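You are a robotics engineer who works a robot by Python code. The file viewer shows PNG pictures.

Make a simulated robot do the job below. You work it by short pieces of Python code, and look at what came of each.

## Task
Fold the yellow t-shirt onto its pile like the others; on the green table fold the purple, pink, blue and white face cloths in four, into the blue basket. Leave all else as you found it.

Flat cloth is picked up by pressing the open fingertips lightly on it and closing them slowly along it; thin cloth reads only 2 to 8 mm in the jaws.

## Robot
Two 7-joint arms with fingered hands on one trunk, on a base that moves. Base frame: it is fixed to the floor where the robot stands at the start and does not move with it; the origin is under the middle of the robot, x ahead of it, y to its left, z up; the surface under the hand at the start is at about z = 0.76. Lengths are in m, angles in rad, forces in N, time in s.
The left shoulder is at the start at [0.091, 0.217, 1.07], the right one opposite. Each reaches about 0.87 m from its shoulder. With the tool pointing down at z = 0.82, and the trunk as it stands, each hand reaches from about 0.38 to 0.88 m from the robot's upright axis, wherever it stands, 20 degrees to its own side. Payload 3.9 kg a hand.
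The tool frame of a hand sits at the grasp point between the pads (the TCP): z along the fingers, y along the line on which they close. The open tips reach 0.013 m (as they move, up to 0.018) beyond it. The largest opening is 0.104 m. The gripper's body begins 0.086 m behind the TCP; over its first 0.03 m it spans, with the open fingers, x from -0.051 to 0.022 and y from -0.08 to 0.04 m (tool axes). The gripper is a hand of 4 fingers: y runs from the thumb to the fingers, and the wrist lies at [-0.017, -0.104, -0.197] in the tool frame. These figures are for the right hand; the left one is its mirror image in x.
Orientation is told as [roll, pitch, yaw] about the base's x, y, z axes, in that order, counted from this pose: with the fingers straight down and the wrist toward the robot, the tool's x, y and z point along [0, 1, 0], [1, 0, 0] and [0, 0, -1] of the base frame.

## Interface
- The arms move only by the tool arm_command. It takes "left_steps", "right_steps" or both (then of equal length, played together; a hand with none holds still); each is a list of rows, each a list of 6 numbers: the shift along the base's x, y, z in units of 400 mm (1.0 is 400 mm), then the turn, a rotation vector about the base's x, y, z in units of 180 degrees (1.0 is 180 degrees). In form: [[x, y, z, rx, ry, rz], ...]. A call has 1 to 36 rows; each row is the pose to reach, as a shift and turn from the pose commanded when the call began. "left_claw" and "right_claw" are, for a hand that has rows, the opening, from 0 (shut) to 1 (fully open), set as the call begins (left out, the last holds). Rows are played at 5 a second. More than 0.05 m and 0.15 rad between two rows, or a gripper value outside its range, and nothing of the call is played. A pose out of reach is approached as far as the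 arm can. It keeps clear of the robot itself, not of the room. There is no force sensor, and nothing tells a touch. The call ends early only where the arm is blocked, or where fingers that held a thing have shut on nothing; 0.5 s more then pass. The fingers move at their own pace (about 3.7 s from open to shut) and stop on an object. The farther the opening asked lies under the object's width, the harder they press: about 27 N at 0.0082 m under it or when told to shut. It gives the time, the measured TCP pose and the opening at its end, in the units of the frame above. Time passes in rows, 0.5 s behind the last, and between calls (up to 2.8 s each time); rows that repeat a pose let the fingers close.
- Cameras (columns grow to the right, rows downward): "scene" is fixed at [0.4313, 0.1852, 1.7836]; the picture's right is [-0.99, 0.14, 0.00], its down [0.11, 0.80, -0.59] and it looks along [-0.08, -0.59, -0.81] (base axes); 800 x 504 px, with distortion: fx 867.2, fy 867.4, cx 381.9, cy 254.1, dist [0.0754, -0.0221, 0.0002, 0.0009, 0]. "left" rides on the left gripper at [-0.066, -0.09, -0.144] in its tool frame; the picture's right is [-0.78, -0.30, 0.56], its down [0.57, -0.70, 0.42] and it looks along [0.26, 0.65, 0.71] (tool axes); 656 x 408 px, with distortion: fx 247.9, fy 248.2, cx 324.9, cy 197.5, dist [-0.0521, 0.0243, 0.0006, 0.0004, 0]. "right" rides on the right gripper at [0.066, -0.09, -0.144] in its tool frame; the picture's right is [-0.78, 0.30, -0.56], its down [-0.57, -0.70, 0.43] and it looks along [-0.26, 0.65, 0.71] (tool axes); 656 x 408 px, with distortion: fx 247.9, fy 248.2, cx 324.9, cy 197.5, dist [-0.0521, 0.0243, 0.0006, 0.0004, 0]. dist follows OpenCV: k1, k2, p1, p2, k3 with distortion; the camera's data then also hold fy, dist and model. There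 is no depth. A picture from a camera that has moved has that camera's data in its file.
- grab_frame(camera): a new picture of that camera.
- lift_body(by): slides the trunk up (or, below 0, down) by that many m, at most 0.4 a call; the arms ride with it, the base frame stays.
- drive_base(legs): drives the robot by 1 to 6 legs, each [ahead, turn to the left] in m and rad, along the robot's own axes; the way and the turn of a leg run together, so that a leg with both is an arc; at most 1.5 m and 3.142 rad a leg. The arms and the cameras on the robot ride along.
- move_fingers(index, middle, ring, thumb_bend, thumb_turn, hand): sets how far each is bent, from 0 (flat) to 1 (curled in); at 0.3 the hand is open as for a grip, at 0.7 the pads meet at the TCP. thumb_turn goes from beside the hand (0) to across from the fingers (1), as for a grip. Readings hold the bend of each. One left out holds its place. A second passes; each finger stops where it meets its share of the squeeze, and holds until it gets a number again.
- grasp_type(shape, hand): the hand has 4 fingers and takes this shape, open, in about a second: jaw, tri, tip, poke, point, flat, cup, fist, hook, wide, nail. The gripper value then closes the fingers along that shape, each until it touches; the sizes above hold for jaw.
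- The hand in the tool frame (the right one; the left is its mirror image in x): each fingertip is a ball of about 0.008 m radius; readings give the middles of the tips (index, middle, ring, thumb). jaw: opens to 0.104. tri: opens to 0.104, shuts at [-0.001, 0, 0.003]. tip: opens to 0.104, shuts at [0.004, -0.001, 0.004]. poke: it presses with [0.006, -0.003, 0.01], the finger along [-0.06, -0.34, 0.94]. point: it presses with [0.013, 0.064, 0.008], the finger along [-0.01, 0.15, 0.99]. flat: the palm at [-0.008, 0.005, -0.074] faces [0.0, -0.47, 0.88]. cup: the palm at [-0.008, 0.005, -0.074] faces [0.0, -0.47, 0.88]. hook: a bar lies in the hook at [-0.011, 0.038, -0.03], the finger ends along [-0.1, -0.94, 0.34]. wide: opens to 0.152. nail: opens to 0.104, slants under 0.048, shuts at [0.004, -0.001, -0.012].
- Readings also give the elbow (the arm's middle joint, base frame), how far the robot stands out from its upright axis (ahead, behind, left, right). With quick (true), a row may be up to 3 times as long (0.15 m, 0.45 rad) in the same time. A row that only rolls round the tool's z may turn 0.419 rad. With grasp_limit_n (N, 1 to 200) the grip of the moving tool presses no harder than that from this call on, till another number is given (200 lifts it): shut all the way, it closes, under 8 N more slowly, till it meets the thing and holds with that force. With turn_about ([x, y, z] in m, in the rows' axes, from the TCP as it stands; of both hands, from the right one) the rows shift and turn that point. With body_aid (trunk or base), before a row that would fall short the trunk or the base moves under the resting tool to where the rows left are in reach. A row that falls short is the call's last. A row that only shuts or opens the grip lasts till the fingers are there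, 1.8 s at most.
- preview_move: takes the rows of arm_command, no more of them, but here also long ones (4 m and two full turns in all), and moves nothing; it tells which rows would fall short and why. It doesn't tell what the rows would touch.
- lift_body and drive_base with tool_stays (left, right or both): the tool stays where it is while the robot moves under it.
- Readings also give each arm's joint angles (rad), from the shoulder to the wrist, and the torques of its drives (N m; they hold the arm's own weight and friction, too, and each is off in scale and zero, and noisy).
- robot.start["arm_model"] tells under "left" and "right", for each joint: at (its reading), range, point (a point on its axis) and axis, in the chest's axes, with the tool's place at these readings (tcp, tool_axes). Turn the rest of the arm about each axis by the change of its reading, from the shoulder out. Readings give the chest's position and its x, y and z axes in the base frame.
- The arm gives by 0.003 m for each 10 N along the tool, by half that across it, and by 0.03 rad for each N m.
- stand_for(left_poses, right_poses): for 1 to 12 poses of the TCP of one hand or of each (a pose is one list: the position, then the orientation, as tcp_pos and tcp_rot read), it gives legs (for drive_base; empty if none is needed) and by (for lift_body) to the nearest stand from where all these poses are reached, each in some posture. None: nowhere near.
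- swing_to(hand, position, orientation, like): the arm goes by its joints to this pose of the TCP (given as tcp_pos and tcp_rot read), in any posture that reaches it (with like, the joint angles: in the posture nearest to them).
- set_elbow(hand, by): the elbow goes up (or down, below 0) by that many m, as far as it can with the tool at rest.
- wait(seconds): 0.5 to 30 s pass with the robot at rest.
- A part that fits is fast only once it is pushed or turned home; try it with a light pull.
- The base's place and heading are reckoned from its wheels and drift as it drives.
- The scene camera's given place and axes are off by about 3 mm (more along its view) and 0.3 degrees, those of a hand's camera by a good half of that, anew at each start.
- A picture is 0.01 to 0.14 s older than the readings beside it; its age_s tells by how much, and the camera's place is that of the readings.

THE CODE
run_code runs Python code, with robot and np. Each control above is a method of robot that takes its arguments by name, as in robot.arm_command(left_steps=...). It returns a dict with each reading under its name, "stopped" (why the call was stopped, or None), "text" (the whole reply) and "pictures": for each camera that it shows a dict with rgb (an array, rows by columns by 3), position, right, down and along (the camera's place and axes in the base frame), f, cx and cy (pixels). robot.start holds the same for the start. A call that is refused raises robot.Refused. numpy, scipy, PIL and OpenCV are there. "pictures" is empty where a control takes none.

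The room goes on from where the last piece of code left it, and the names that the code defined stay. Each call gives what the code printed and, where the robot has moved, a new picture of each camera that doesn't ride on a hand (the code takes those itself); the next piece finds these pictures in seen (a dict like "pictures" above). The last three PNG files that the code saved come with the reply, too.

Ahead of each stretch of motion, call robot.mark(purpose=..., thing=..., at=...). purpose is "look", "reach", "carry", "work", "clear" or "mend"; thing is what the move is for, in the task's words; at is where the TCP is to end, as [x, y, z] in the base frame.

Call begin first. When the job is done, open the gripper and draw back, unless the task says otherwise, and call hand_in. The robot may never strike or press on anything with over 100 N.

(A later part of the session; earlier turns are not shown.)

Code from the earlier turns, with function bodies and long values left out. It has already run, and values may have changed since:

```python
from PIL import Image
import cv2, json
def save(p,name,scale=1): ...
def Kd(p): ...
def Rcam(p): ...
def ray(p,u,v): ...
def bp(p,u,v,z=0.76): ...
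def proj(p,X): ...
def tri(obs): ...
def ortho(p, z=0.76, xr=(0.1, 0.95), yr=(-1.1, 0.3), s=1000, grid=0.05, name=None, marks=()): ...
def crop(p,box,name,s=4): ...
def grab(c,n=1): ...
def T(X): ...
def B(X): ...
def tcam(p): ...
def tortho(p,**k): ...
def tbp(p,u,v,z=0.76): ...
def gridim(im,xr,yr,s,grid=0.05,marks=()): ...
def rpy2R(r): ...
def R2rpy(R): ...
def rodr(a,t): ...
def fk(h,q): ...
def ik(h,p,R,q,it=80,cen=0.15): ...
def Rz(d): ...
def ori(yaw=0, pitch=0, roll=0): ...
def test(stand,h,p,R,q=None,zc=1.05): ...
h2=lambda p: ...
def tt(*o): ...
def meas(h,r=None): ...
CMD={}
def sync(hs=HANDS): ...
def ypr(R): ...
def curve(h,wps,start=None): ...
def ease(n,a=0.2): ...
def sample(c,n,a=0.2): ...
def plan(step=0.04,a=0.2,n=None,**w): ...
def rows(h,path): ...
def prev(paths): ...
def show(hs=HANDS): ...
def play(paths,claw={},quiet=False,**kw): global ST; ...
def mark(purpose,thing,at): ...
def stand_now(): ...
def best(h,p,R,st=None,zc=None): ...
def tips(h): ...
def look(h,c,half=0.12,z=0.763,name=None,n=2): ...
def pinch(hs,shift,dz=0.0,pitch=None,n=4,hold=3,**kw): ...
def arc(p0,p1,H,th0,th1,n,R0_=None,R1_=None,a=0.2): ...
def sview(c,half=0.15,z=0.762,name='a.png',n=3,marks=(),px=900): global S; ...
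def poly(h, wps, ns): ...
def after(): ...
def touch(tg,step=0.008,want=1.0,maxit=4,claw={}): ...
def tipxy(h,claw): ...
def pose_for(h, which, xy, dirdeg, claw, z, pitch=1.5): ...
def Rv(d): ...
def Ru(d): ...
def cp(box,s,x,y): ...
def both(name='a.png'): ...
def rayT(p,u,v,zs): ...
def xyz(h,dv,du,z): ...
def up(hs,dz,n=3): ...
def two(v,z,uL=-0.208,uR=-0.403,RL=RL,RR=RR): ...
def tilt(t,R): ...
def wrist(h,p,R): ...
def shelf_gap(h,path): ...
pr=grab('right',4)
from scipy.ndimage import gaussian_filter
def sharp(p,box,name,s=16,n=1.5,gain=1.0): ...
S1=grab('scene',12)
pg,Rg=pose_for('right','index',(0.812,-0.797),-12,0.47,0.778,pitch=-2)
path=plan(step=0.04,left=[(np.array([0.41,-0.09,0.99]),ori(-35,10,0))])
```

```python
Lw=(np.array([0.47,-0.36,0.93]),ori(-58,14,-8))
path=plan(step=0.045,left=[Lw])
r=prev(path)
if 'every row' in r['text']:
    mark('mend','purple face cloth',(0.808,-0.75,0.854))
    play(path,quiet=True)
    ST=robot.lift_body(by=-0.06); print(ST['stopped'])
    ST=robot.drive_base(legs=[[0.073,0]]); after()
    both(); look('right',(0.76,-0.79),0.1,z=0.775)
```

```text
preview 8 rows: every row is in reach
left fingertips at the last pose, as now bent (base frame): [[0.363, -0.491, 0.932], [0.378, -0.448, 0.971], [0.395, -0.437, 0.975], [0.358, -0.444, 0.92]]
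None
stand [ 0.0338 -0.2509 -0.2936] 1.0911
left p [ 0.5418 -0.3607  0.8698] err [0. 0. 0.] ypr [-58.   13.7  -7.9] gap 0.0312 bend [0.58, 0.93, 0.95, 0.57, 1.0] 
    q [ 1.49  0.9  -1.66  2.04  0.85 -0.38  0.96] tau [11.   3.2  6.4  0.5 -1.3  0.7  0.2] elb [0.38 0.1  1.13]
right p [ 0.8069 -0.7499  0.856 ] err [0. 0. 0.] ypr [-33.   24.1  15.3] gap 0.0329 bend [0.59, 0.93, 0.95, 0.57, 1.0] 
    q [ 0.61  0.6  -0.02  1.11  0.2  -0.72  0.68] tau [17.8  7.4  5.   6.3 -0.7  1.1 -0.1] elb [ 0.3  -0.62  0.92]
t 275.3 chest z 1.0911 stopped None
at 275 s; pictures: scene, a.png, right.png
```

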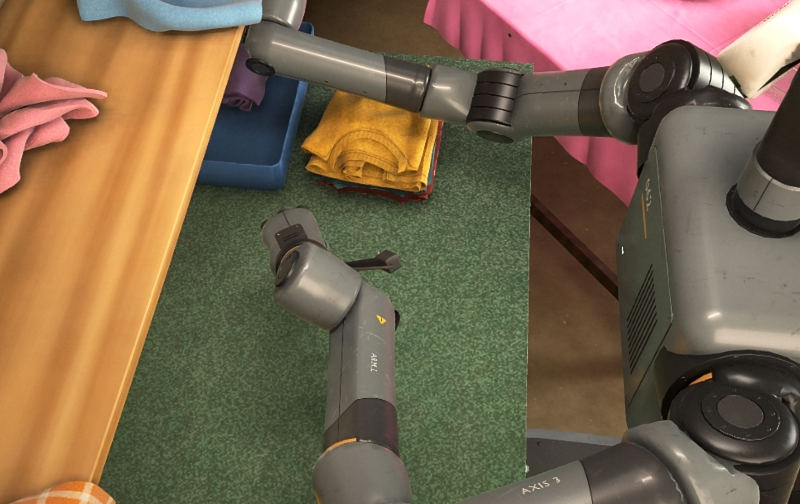

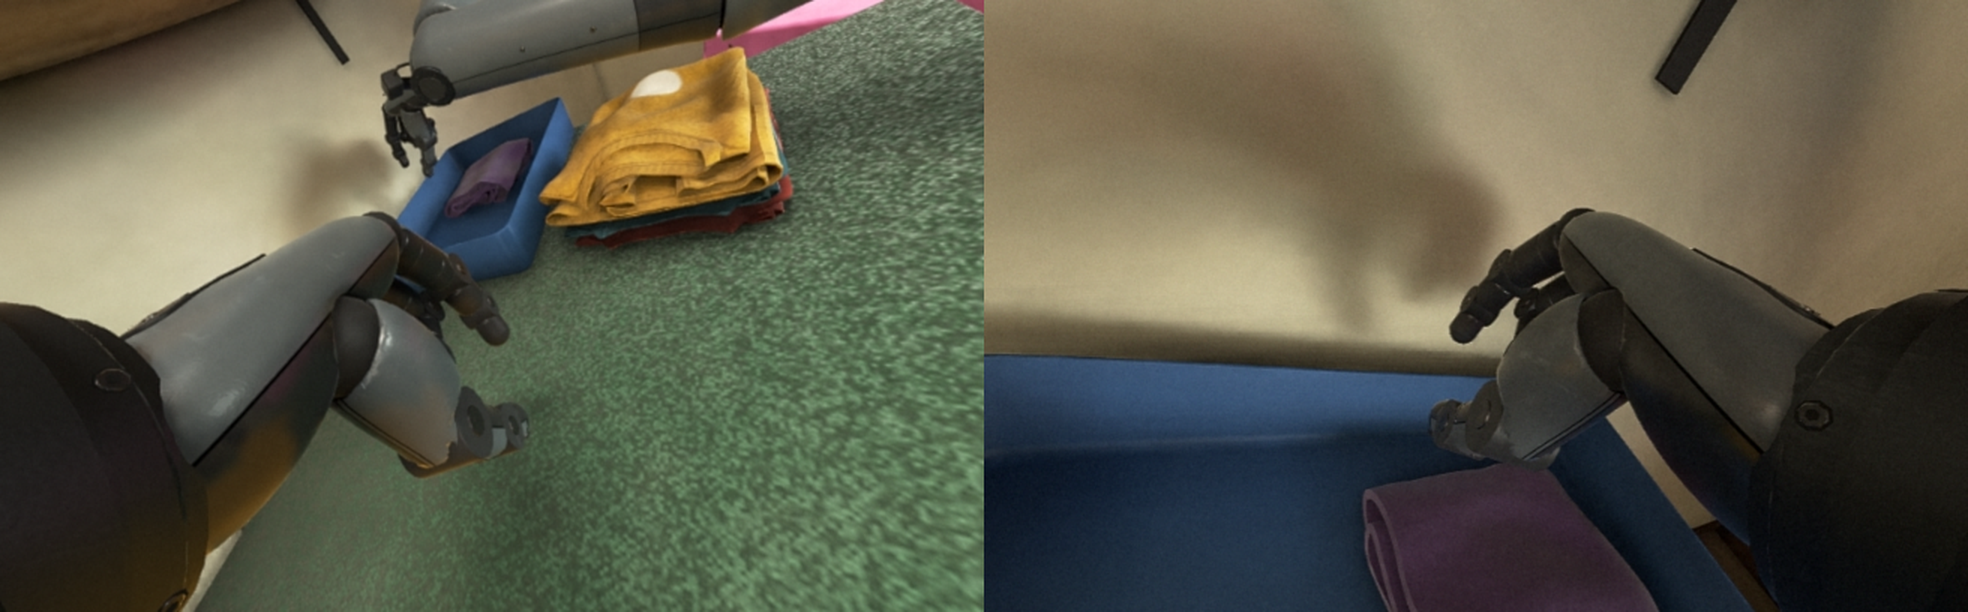

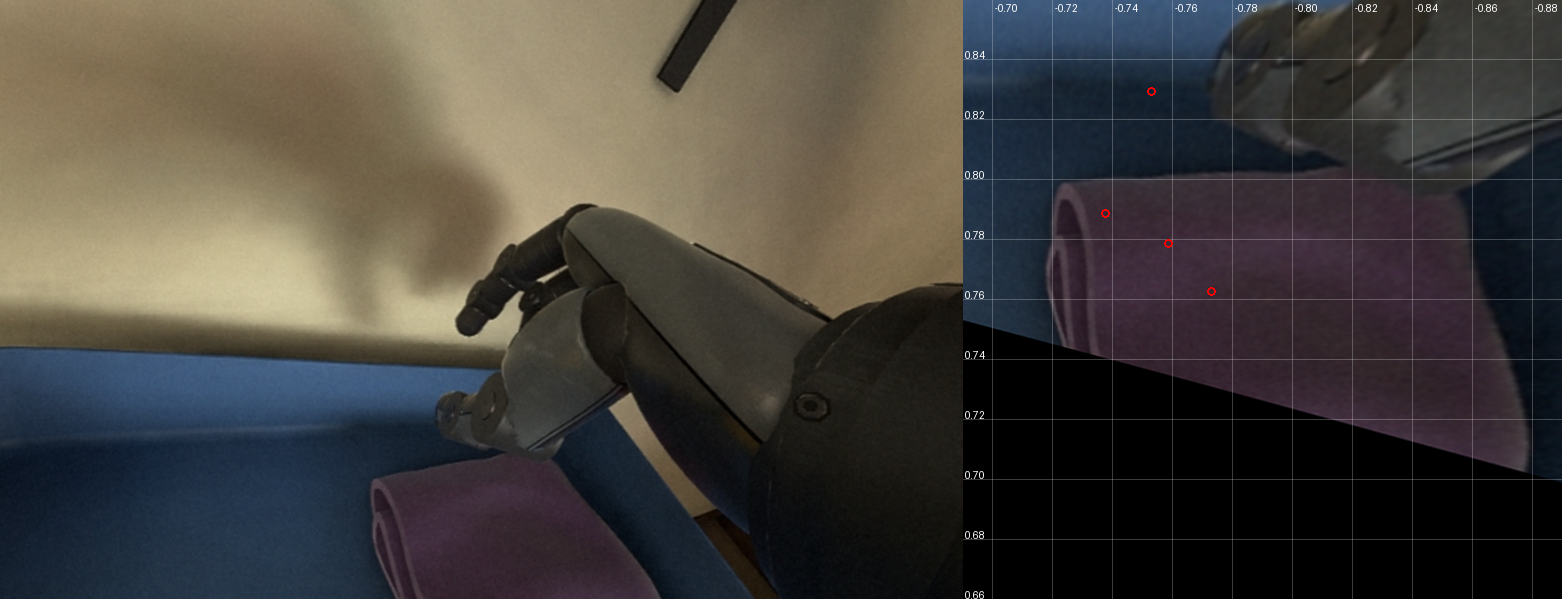

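```python
pl=grab('left',8); sharp(pl,(285,80,375,155),'a.png',11,n=1.0)
pg,Rg=pose_for('right','index',(0.809,-0.789),-10,0.47,0.812,pitch=-2)
path=plan(step=0.02,right=[(pg,Rg)])
r=prev(path); prev({'right':[(pg-[0,0,0.04],Rg)]})
if 'every row' in r['text']:
    mark('mend','purple face cloth',pg)
    play(path,claw={'right':0.47})
    look('right',(0.76,-0.79),0.1,z=0.775); p=grab('left',4); sharp(p,(240,40,400,170),'left.png',6,n=0.6)
```

```text
preview 12 rows: every row is in reach
right fingertips at the last pose, as now bent (base frame): [[0.579, -0.961, 0.806], [0.549, -0.966, 0.857], [0.535, -0.98, 0.865], [0.535, -0.944, 0.809]]
preview 1 rows: right hand would fall short: row 1 (row 1: the arm is stretched; short by 0.006 m and 0.035 rad; the last pose is in reach with the trunk moved by -0.05 m; with body_aid the robot looks for a place from which the rows are in reach)
right fingertips at the last pose, as now bent (base frame): [[0.579, -0.961, 0.766], [0.549, -0.966, 0.817], [0.535, -0.98, 0.825], [0.535, -0.944, 0.769]]
right p [ 0.7773 -0.7886  0.8111] err [ 0.9 -0.5 -0.9] ypr [-18.4  -2.1   0. ] gap 0.0478 bend [0.52, 0.93, 0.95, 0.53, 1.0] 
    q [ 1.13  0.68 -0.29  0.31  0.7  -0.92  0.02] tau [20.9  6.2  1.7  5.4 -0.6  0.8 -0.1] elb [ 0.38 -0.59  1.05]
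t 278.2 chest z 1.091 stopped None
at 278 s; pictures: scene, a.png, right.png, left.png
```

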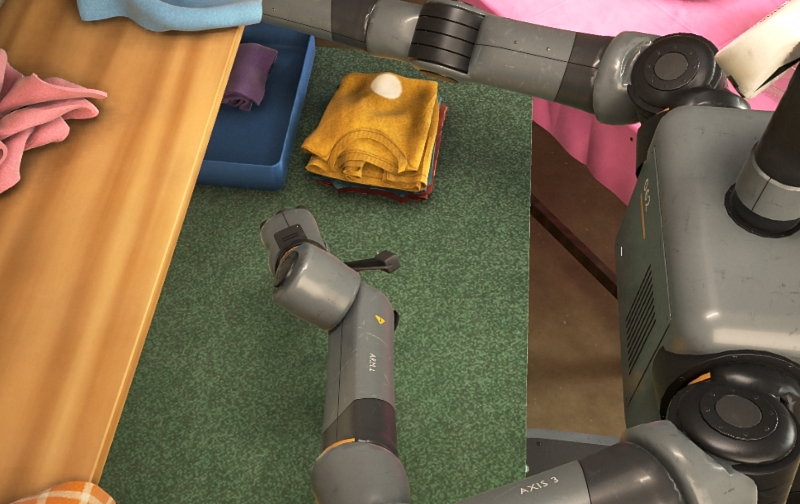

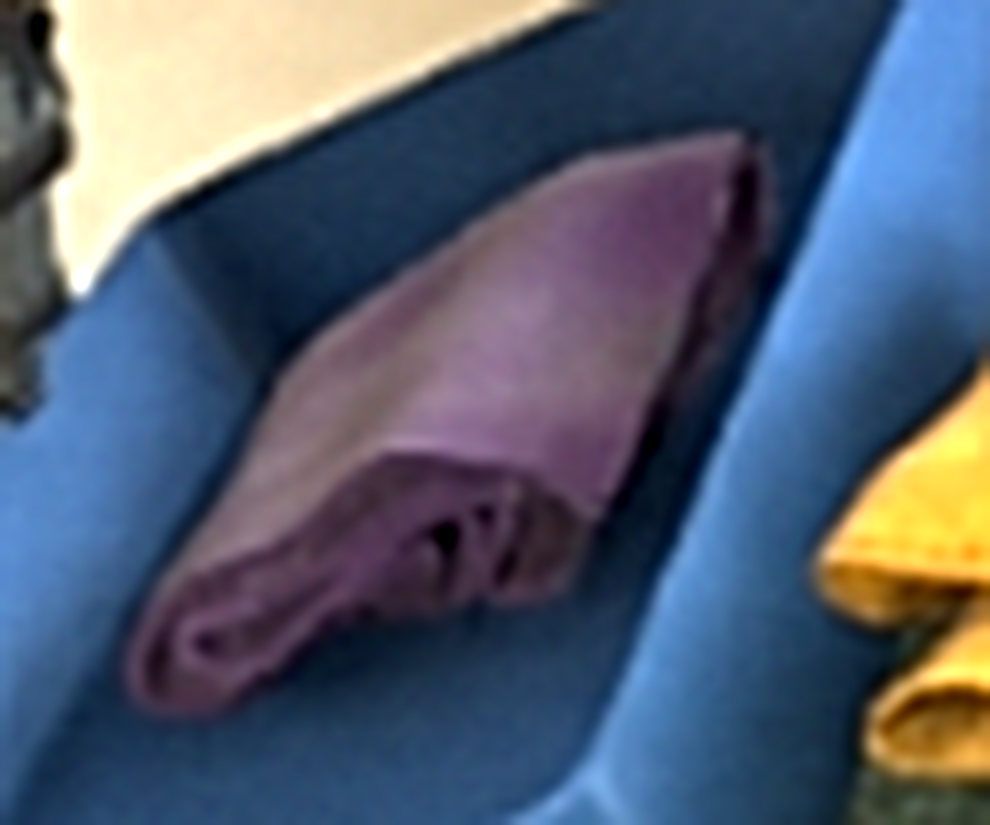

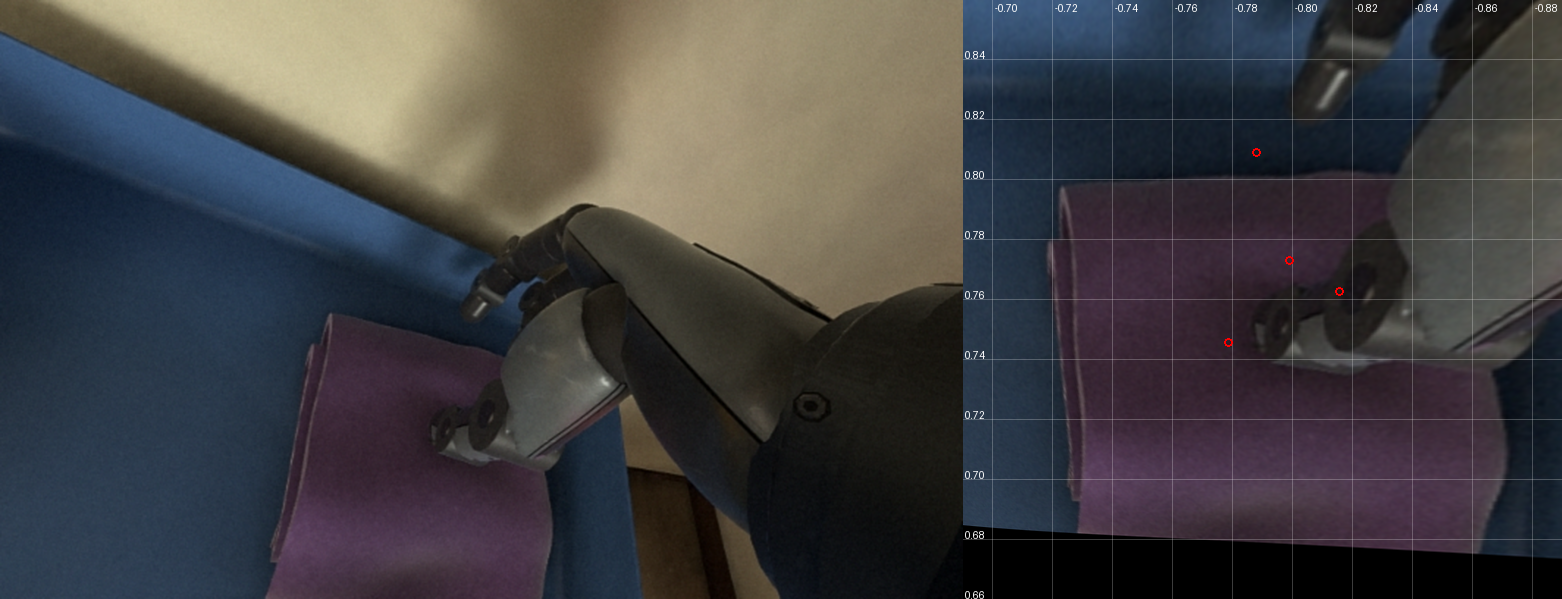

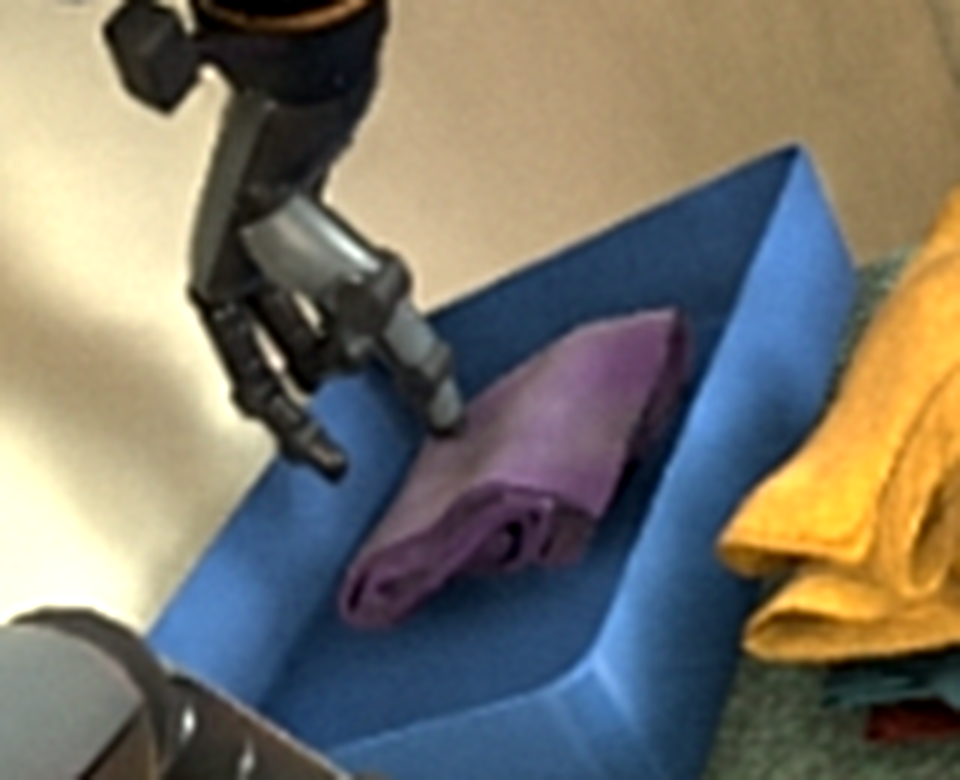

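```python
mark('mend','purple face cloth',(0.777,-0.789,0.776))
Rg=CMD['right'][1]; pg=CMD['right'][0].copy()
ST=robot.lift_body(by=-0.03); sync(['left']); CMD['right']=meas('right'); show(['right'])
pg[2]=0.7785
touch({'right':(pg+[0.001,0,0],Rg)},want=1.2)
```

```text
right p [ 0.7765 -0.7879  0.7853] err [0. 0. 0.] ypr [-18.4  -2.3   0. ] gap 0.0492 bend [0.52, 0.93, 0.95, 0.5, 1.0] 
    q [ 1.12  0.69 -0.33  0.34  0.74 -0.94  0.04] tau [17.9  5.4  1.8  3.3 -0.3  0.4 -0.1] elb [ 0.38 -0.6   1.01]
t 279.2 chest z 1.0615 stopped None
  z {'right': (np.float64(0.7785), np.float64(5.6))}
right p [ 0.7769 -0.788   0.7841] err [-0.4  0.1  5.6] ypr [-18.7  -2.2  -0.1] gap 0.0502 bend [0.52, 0.93, 0.95, 0.51, 1.0] 
    q [ 1.14  0.72 -0.49  0.33  0.87 -0.91  0.06] tau [13.7  3.1  1.8  1.5  0.1  0.1 -0.1] elb [ 0.38 -0.6   1.02]
t 280.4 chest z 1.0611 stopped None
at 280 s; pictures: scene
```

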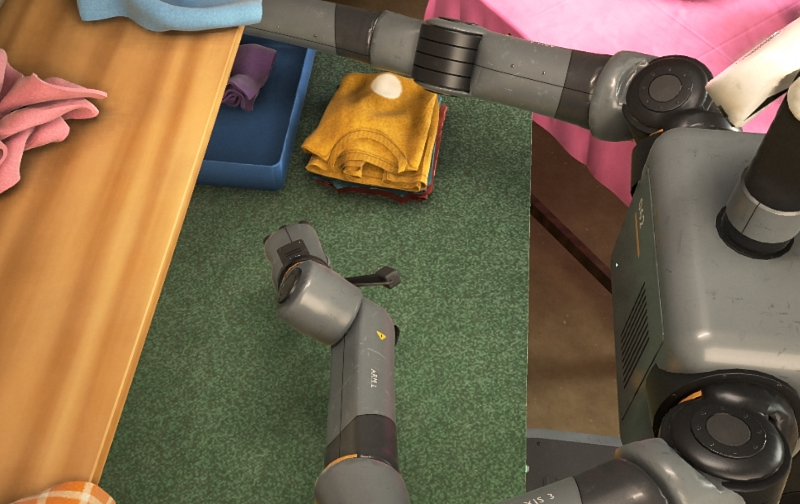

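```python
CMD['right']=(CMD['right'][0]*[1,1,0]+[0,0,0.781],CMD['right'][1])
# rows are relative to the commanded pose: keep the true one for the row maths
tgt=CMD['right']; CMD['right']=(tgt[0]*[1,1,0]+[0,0,0.7785],tgt[1])
pinch(['right'],-0.018,dz=0.002,pitch=-4,n=5,hold=4,grasp_limit_n=12)
look('right',(0.76,-0.79),0.1,z=0.775,n=1); p=grab('left',2); sharp(p,(240,40,400,170),'left.png',6,n=0.6)
```

```text
right p [ 0.7607 -0.7817  0.7862] err [0.5 0.7 5.7] ypr [-18.6  -3.6  -0.1] gap 0.0096 bend [0.69, 0.94, 0.96, 0.64, 1.0] 
    q [ 1.09  1.02 -1.12  0.78  1.34 -0.86  0.36] tau [11.   4.9  2.9 -0.9 -0.2 -0.2 -0.2] elb [ 0.34 -0.66  1.03]
t 283.1 chest z 1.0615 stopped None
at 283 s; pictures: scene, right.png, left.png
```

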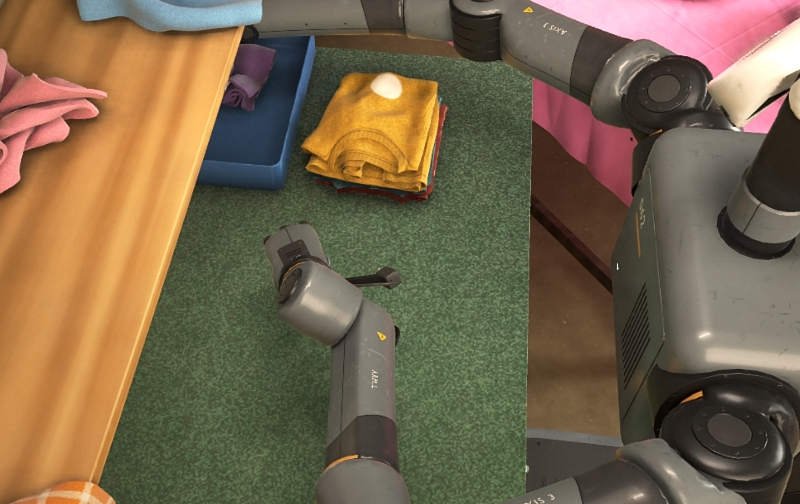

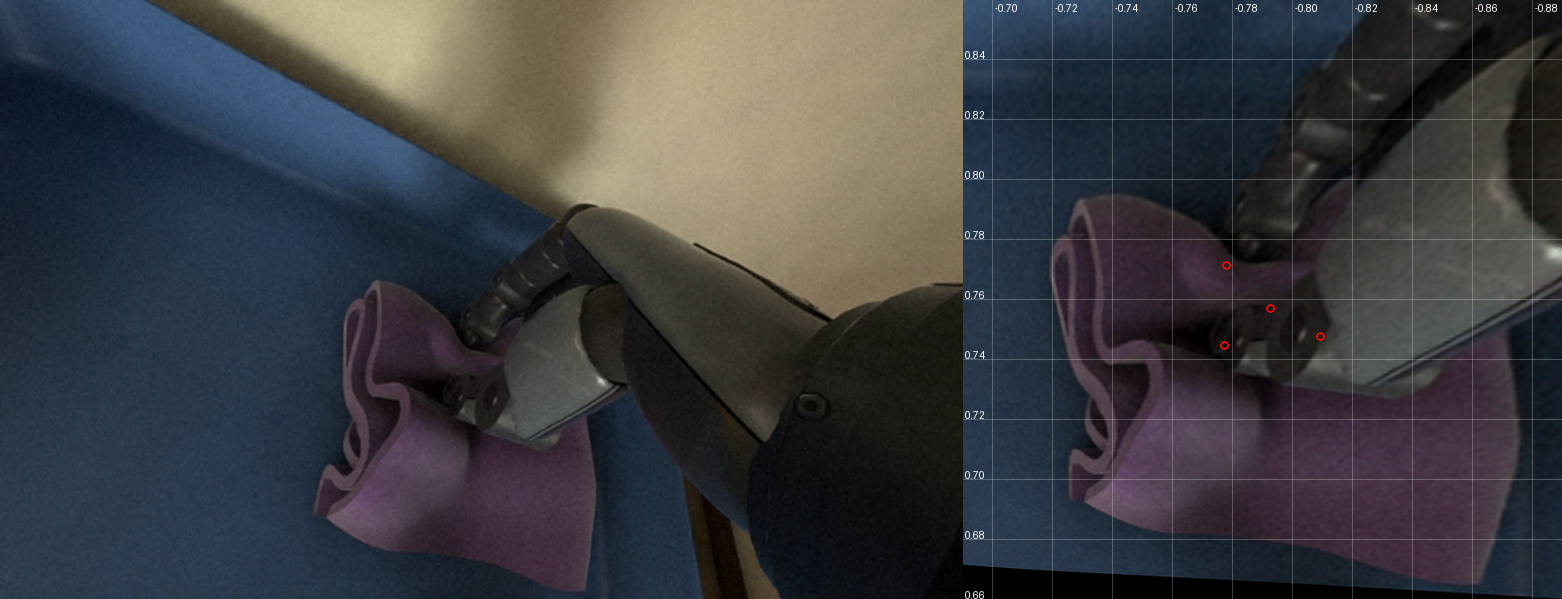

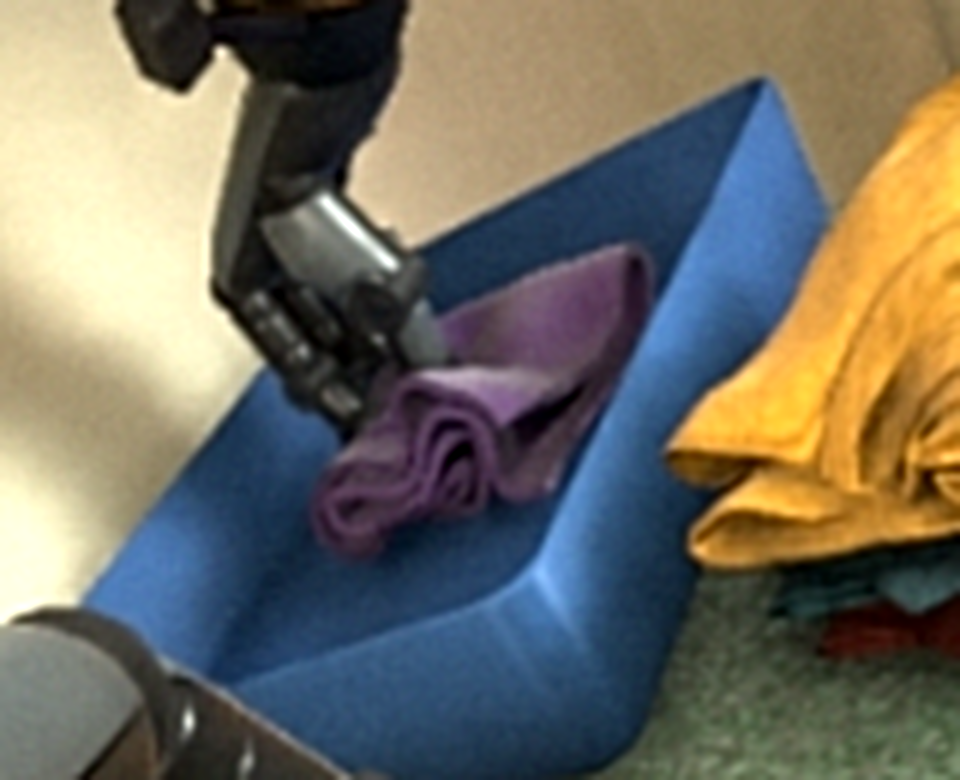

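```python
mark('mend','purple face cloth',(0.69,-0.79,0.95))
ST=robot.lift_body(by=0.055); after()
w=[(np.array([0.735,-0.785,0.895]),tilt(20,ori(-24))),(np.array([0.70,-0.79,0.945]),tilt(30,ori(-28))),(np.array([0.685,-0.792,0.955]),tilt(30,ori(-28)))]
path=plan(step=0.02,right=w); print(shelf_gap('right',path['right']))
r=prev(path)
if 'every row' in r['text'] and shelf_gap('right',path['right']).min()>0.015:
    play(path)
    p=grab('left',1); sharp(p,(250,20,430,190),'left.png',6,n=0.6); p=grab('right'); save(p,'right.png',2)
```

```text
stand [ 0.0357 -0.2512 -0.2991] 1.1166
left p [ 0.5433 -0.3606  0.8941] err [0. 0. 0.] ypr [-58.   13.6  -8. ] gap 0.0312 bend [0.58, 0.93, 0.95, 0.57, 1.0] 
    q [ 1.49  0.9  -1.66  2.04  0.84 -0.38  0.97] tau [12.1  3.2  7.4 -0.5 -1.1  1.   0.1] elb [0.38 0.1  1.15]
right p [ 0.7605 -0.7838  0.8299] err [0. 0. 0.] ypr [-18.6  -3.8  -0.2] gap 0.0086 bend [0.7, 1.0, 1.0, 0.64, 1.0] 
    q [ 1.07  1.01 -1.09  0.77  1.31 -0.85  0.36] tau [20.4  6.9  7.7 -0.5 -0.6  0.8 -0.1] elb [ 0.33 -0.66  1.08]
t 284.6 chest z 1.1166 stopped None
[0.032 0.032 0.031 0.03  0.028 0.026 0.025 0.026 0.029 0.032 0.039 0.037 0.034 0.033]
preview 14 rows: every row is in reach
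right fingertips at the last pose, as now bent (base frame): [[0.477, -0.937, 0.958], [0.43, -0.937, 1.002], [0.413, -0.948, 1.002], [0.456, -0.929, 0.948]]
right p [ 0.6852 -0.7905  0.9563] err [0.2 1.5 1.3] ypr [-31.3  26.2  15.1] gap 0.0079 bend [0.69, 1.0, 1.0, 0.65, 1.0] 
    q [ 0.35  1.68 -0.68  1.69  0.35 -0.43  1.74] tau [11.3 10.3 11.9 -1.6 -0.4  0.3 -0.1] elb [ 0.16 -0.76  1.14]
t 288.0 chest z 1.1149 stopped None
at 289 s; pictures: scene, left.png, right.png
```

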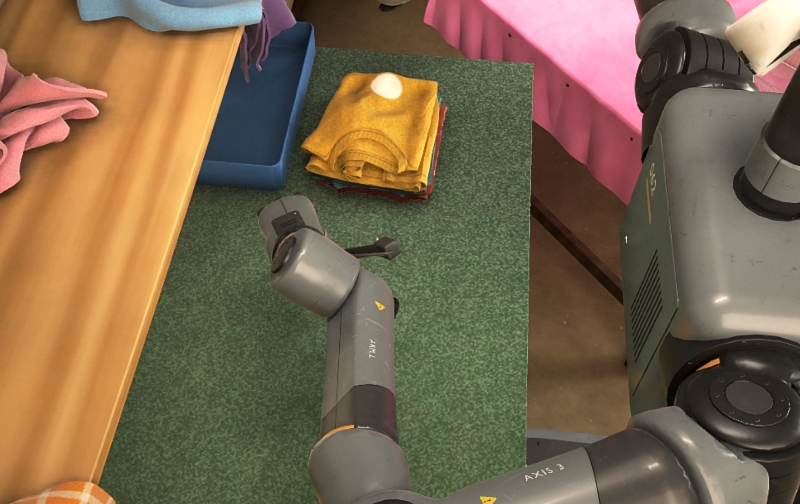

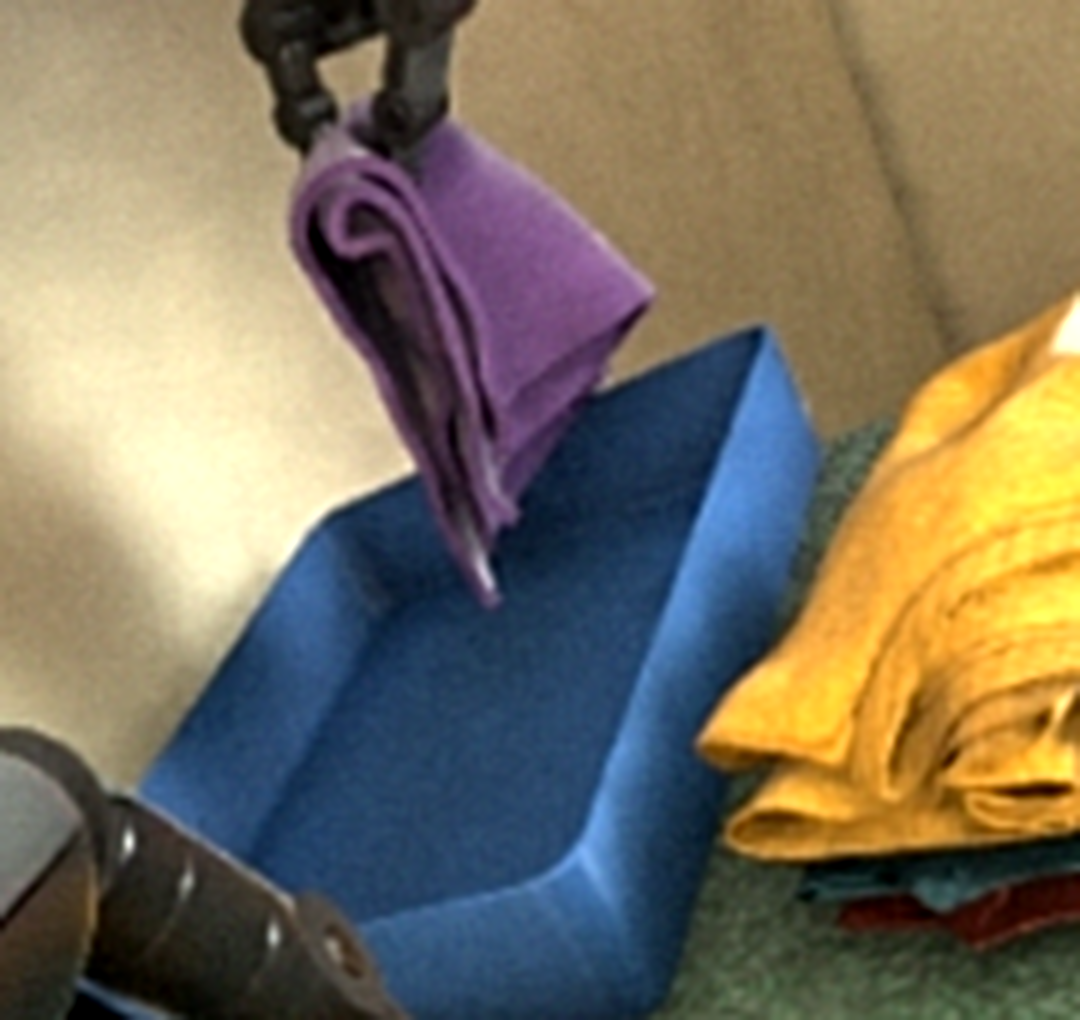

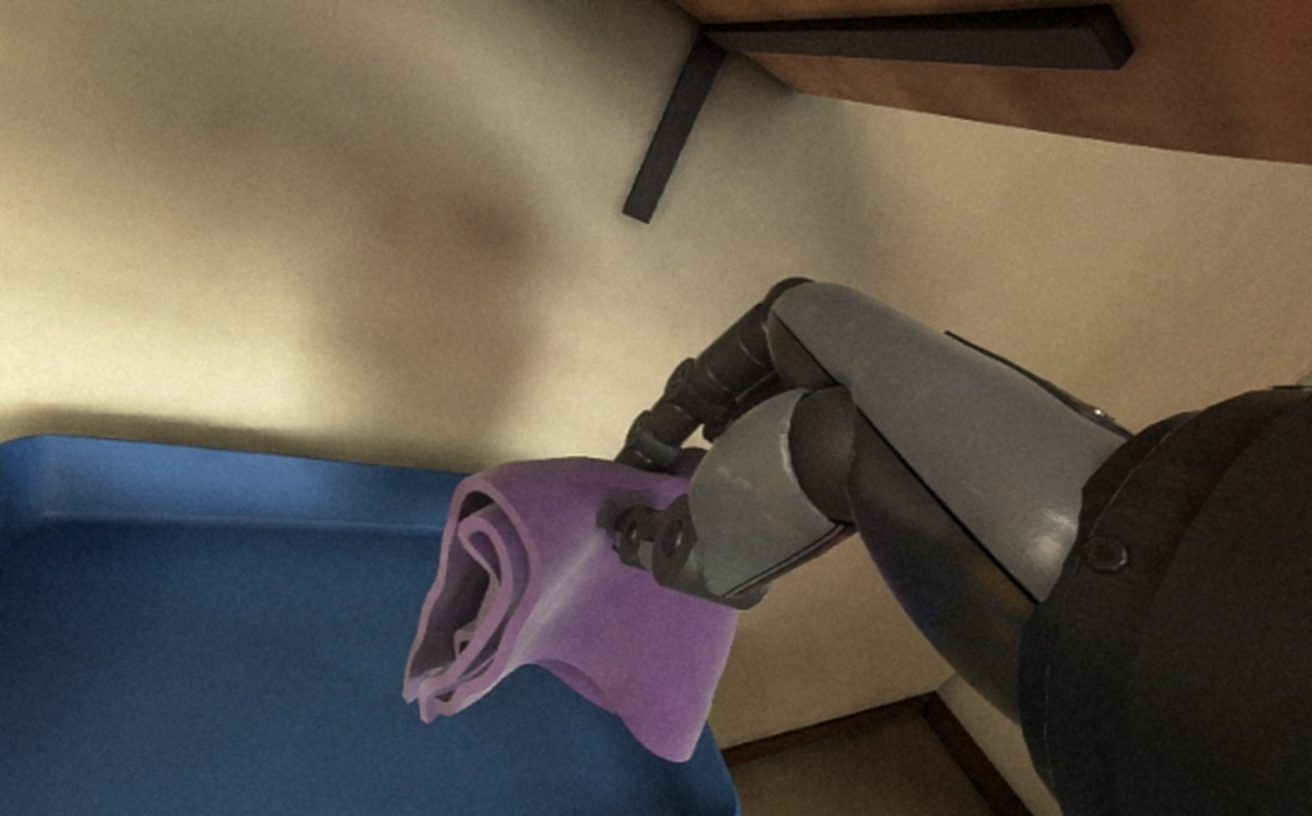

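```python
ps=grab('scene',3); pl=grab('left',3); pr=grab('right',3)
sharp(ps,(225,0,305,95),'a.png',10,n=0.6)
print(tt((ps,247.5,82),(pl,331.5,119.6)),tt((pr,202,349),(pl,331.5,119.6)))
print('right low corner',tt((pr,340,380),(pl,358.5,68.5)))
print(tips('right'))
```

```text
(array([ 0.7061, -0.732 ,  0.8201]), array([0.0033, 0.0033])) (array([ 0.7055, -0.7382,  0.8135]), array([0.0073, 0.0073]))
right low corner (array([ 0.638 , -0.8312,  0.8636]), array([0.0066, 0.0066]))
[[ 0.6965 -0.7885  0.9573]
 [ 0.6515 -0.7988  1.0017]
 [ 0.6378 -0.8144  1.0025]
 [ 0.6752 -0.7859  0.9485]]
at 289 s; pictures: a.png
```

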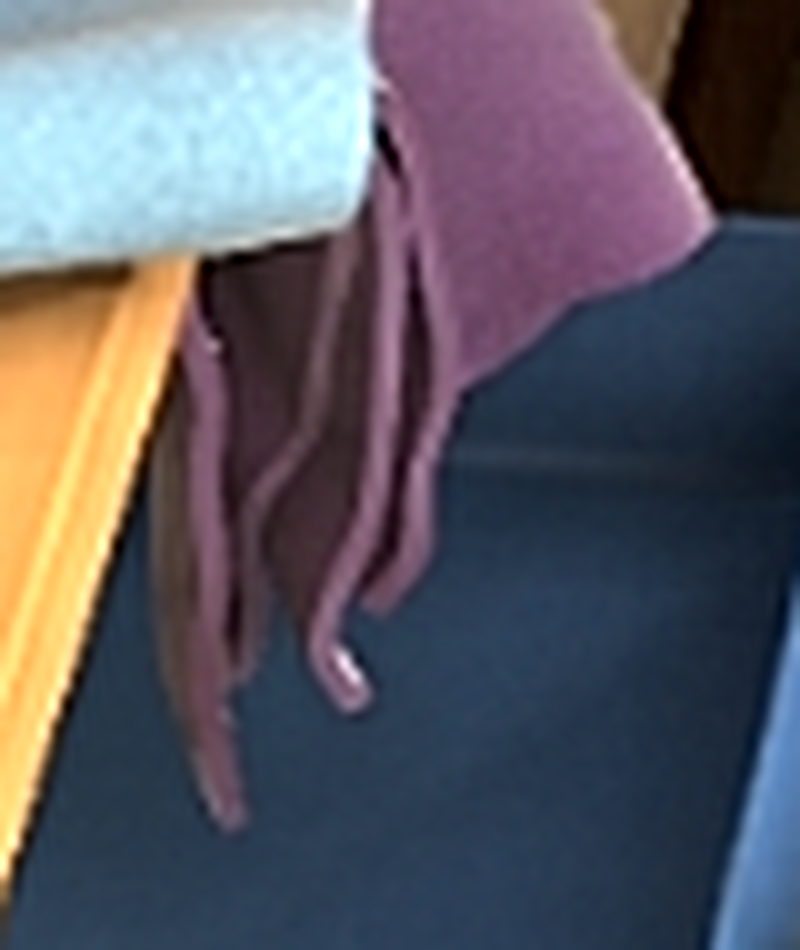

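```python
Ra=tilt(24,ori(-23)); Rb=tilt(14,ori(-22))
w=[(np.array([0.669,-0.794,0.932]),Ra),(np.array([0.678,-0.795,0.907]),tilt(20,ori(-22))),(np.array([0.728,-0.795,0.862]),Rb),(np.array([0.790,-0.795,0.816]),Rb)]
path=plan(step=0.014,right=w); print(shelf_gap('right',path['right'])); print(np.array([a[0] for a in path['right']]).round(3)[:,[0,2]].T)
r=prev(path)
if 'every row' in r['text'] and shelf_gap('right',path['right']).min()>0.015:
    mark('carry','purple face cloth',w[-1][0])
    play(path)
    p=grab('left',2); sharp(p,(250,40,430,190),'left.png',6,n=0.6); look('right',(0.76,-0.79),0.1,z=0.78)
```

```text
[0.034 0.036 0.039 0.043 0.048 0.054 0.055 0.051 0.046 0.043 0.041 0.042 0.048 0.056 0.064 0.071 0.077 0.081 0.083]
[[0.682 0.678 0.673 0.67  0.669 0.673 0.679 0.687 0.697 0.708 0.719 0.73  0.741 0.752 0.763 0.773 0.781 0.787 0.79 ]
 [0.954 0.952 0.947 0.94  0.931 0.918 0.906 0.895 0.885 0.877 0.869 0.86  0.852 0.843 0.835 0.827 0.822 0.818 0.816]]
preview 19 rows: every row is in reach
right fingertips at the last pose, as now bent (base frame): [[0.578, -0.965, 0.816], [0.545, -0.97, 0.871], [0.53, -0.983, 0.876], [0.556, -0.96, 0.812]]
right p [ 0.7898 -0.794   0.817 ] err [-0.2  1.   1. ] ypr [-22.7  12.8   5.5] gap 0.0074 bend [0.7, 1.0, 1.0, 0.65, 1.0] 
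    q [ 0.92  1.06 -1.09  0.9   1.03 -0.48  0.74] tau [18.3  8.2  8.7 -0.5 -0.7  0.9 -0.1] elb [ 0.31 -0.68  1.05]
t 293.4 chest z 1.1157 stopped None
at 293 s; pictures: scene, left.png, right.png
```

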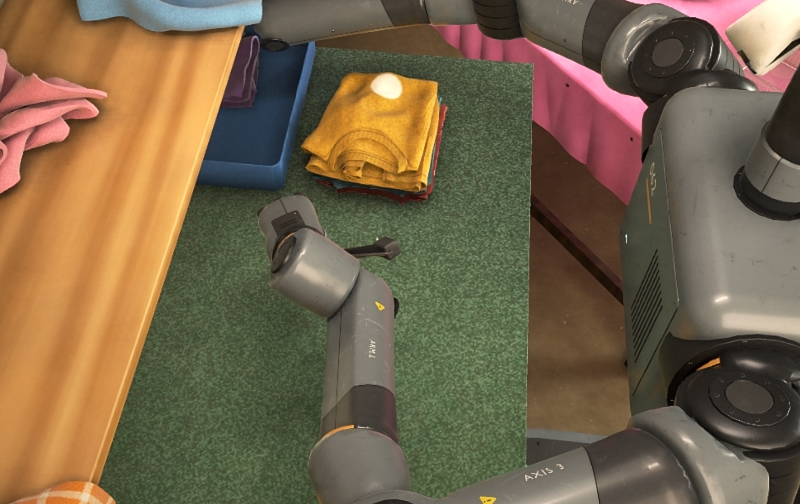

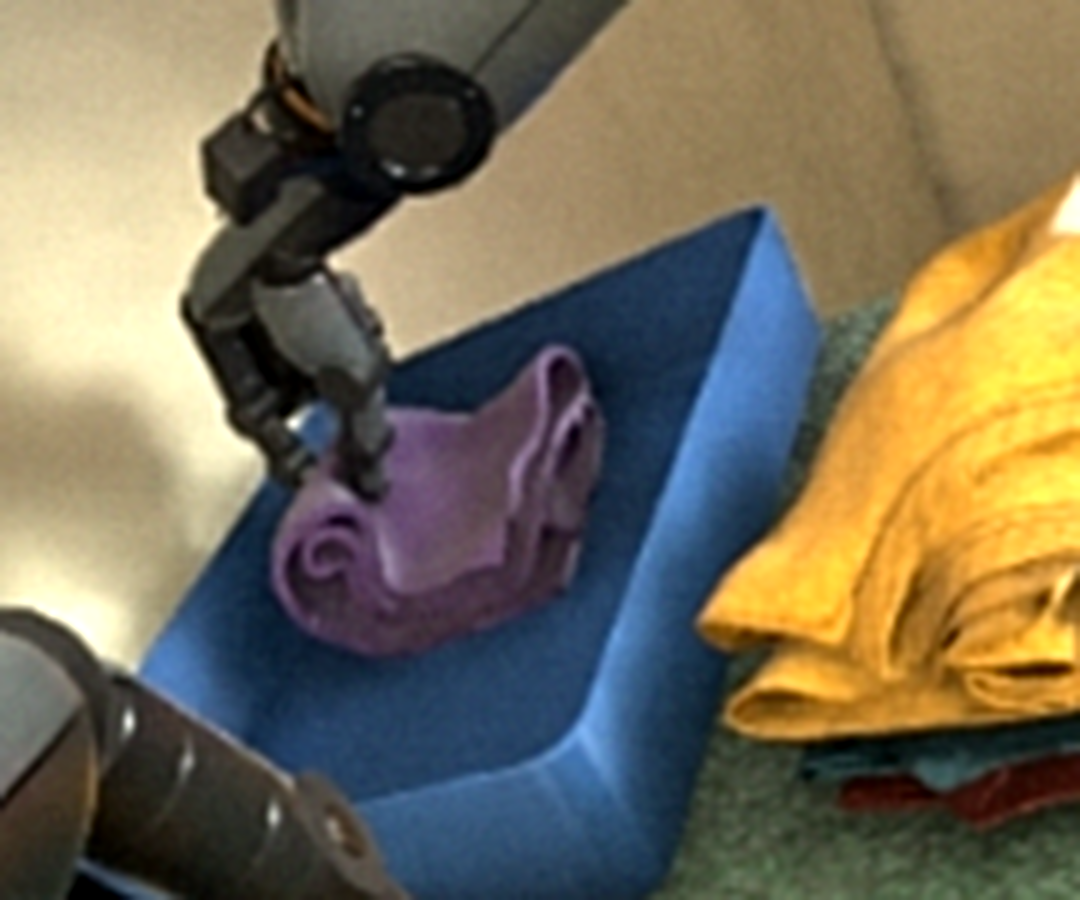

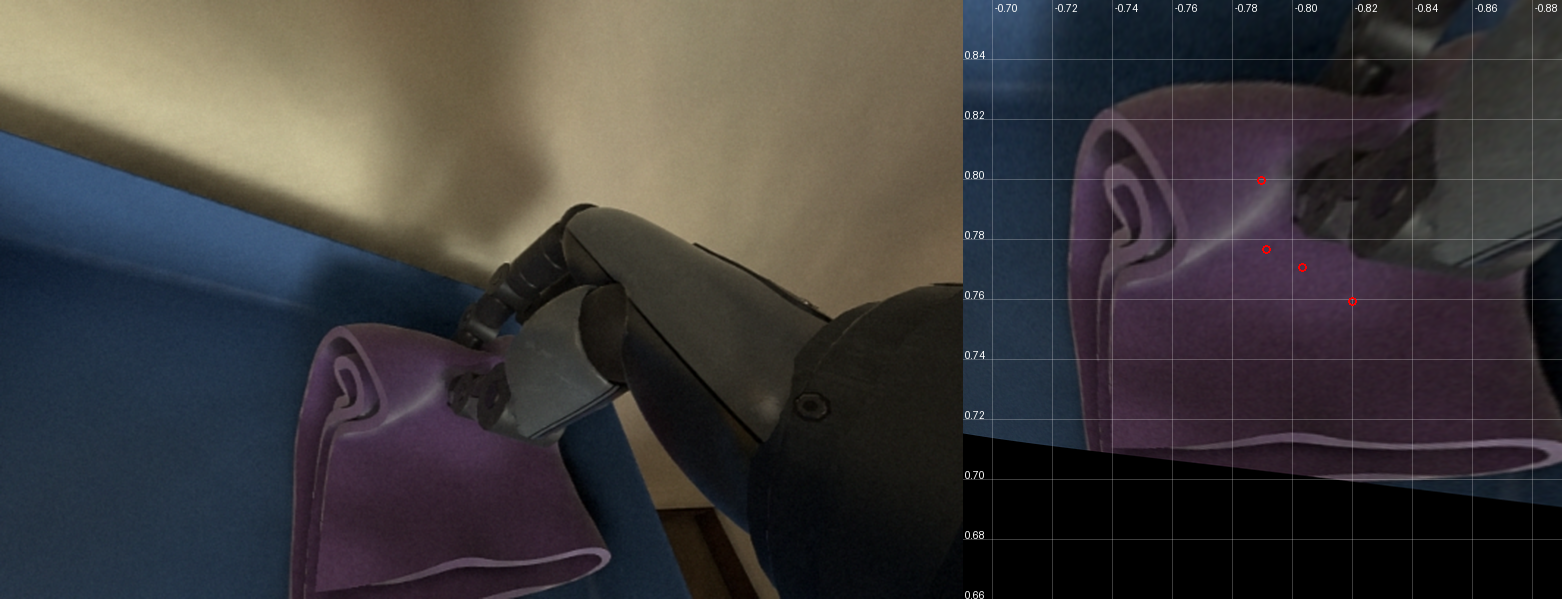

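```python
pr_=poly('right',[(np.array([0.797,-0.795,0.819]),Rb),(np.array([0.806,-0.794,0.836]),tilt(17,ori(-22))),(np.array([0.80,-0.788,0.868]),tilt(22,ori(-22))),(np.array([0.73,-0.74,0.905]),tilt(26,ori(-22)))],[3,3,2,4])
path={'right':pr_}; print(shelf_gap('right',pr_))
r=prev(path)
if 'every row' in r['text']:
    mark('clear','purple face cloth',pr_[-1][0])
    play(path,claw={'right':0.28})
    p=grab('left',6); sharp(p,(270,70,400,180),'left.png',8,n=0.6); look('right',(0.76,-0.79),0.1,z=0.78); S1=grab('scene',8); sharp(S1,(212,35,285,120),'a.png',11,n=1)
```

```text
[0.082 0.081 0.08  0.077 0.074 0.071 0.062 0.053 0.047 0.042 0.042 0.045]
preview 12 rows: every row is in reach
right fingertips at the last pose, as now bent (base frame): [[0.533, -0.896, 0.907], [0.491, -0.899, 0.955], [0.475, -0.912, 0.957], [0.512, -0.891, 0.899]]
right p [ 0.7299 -0.7394  0.9062] err [-0.1  0.6  1.2] ypr [-23.9  24.   10.3] gap 0.0298 bend [0.59, 0.93, 0.95, 0.58, 1.0] 
    q [ 0.52  1.41 -0.77  1.58  0.41 -0.53  1.43] tau [14.1  9.  11.7 -0.2 -0.6  0.6 -0.1] elb [ 0.21 -0.75  1.08]
t 296.2 chest z 1.1153 stopped None
at 296 s; pictures: scene, left.png, right.png, a.png
```

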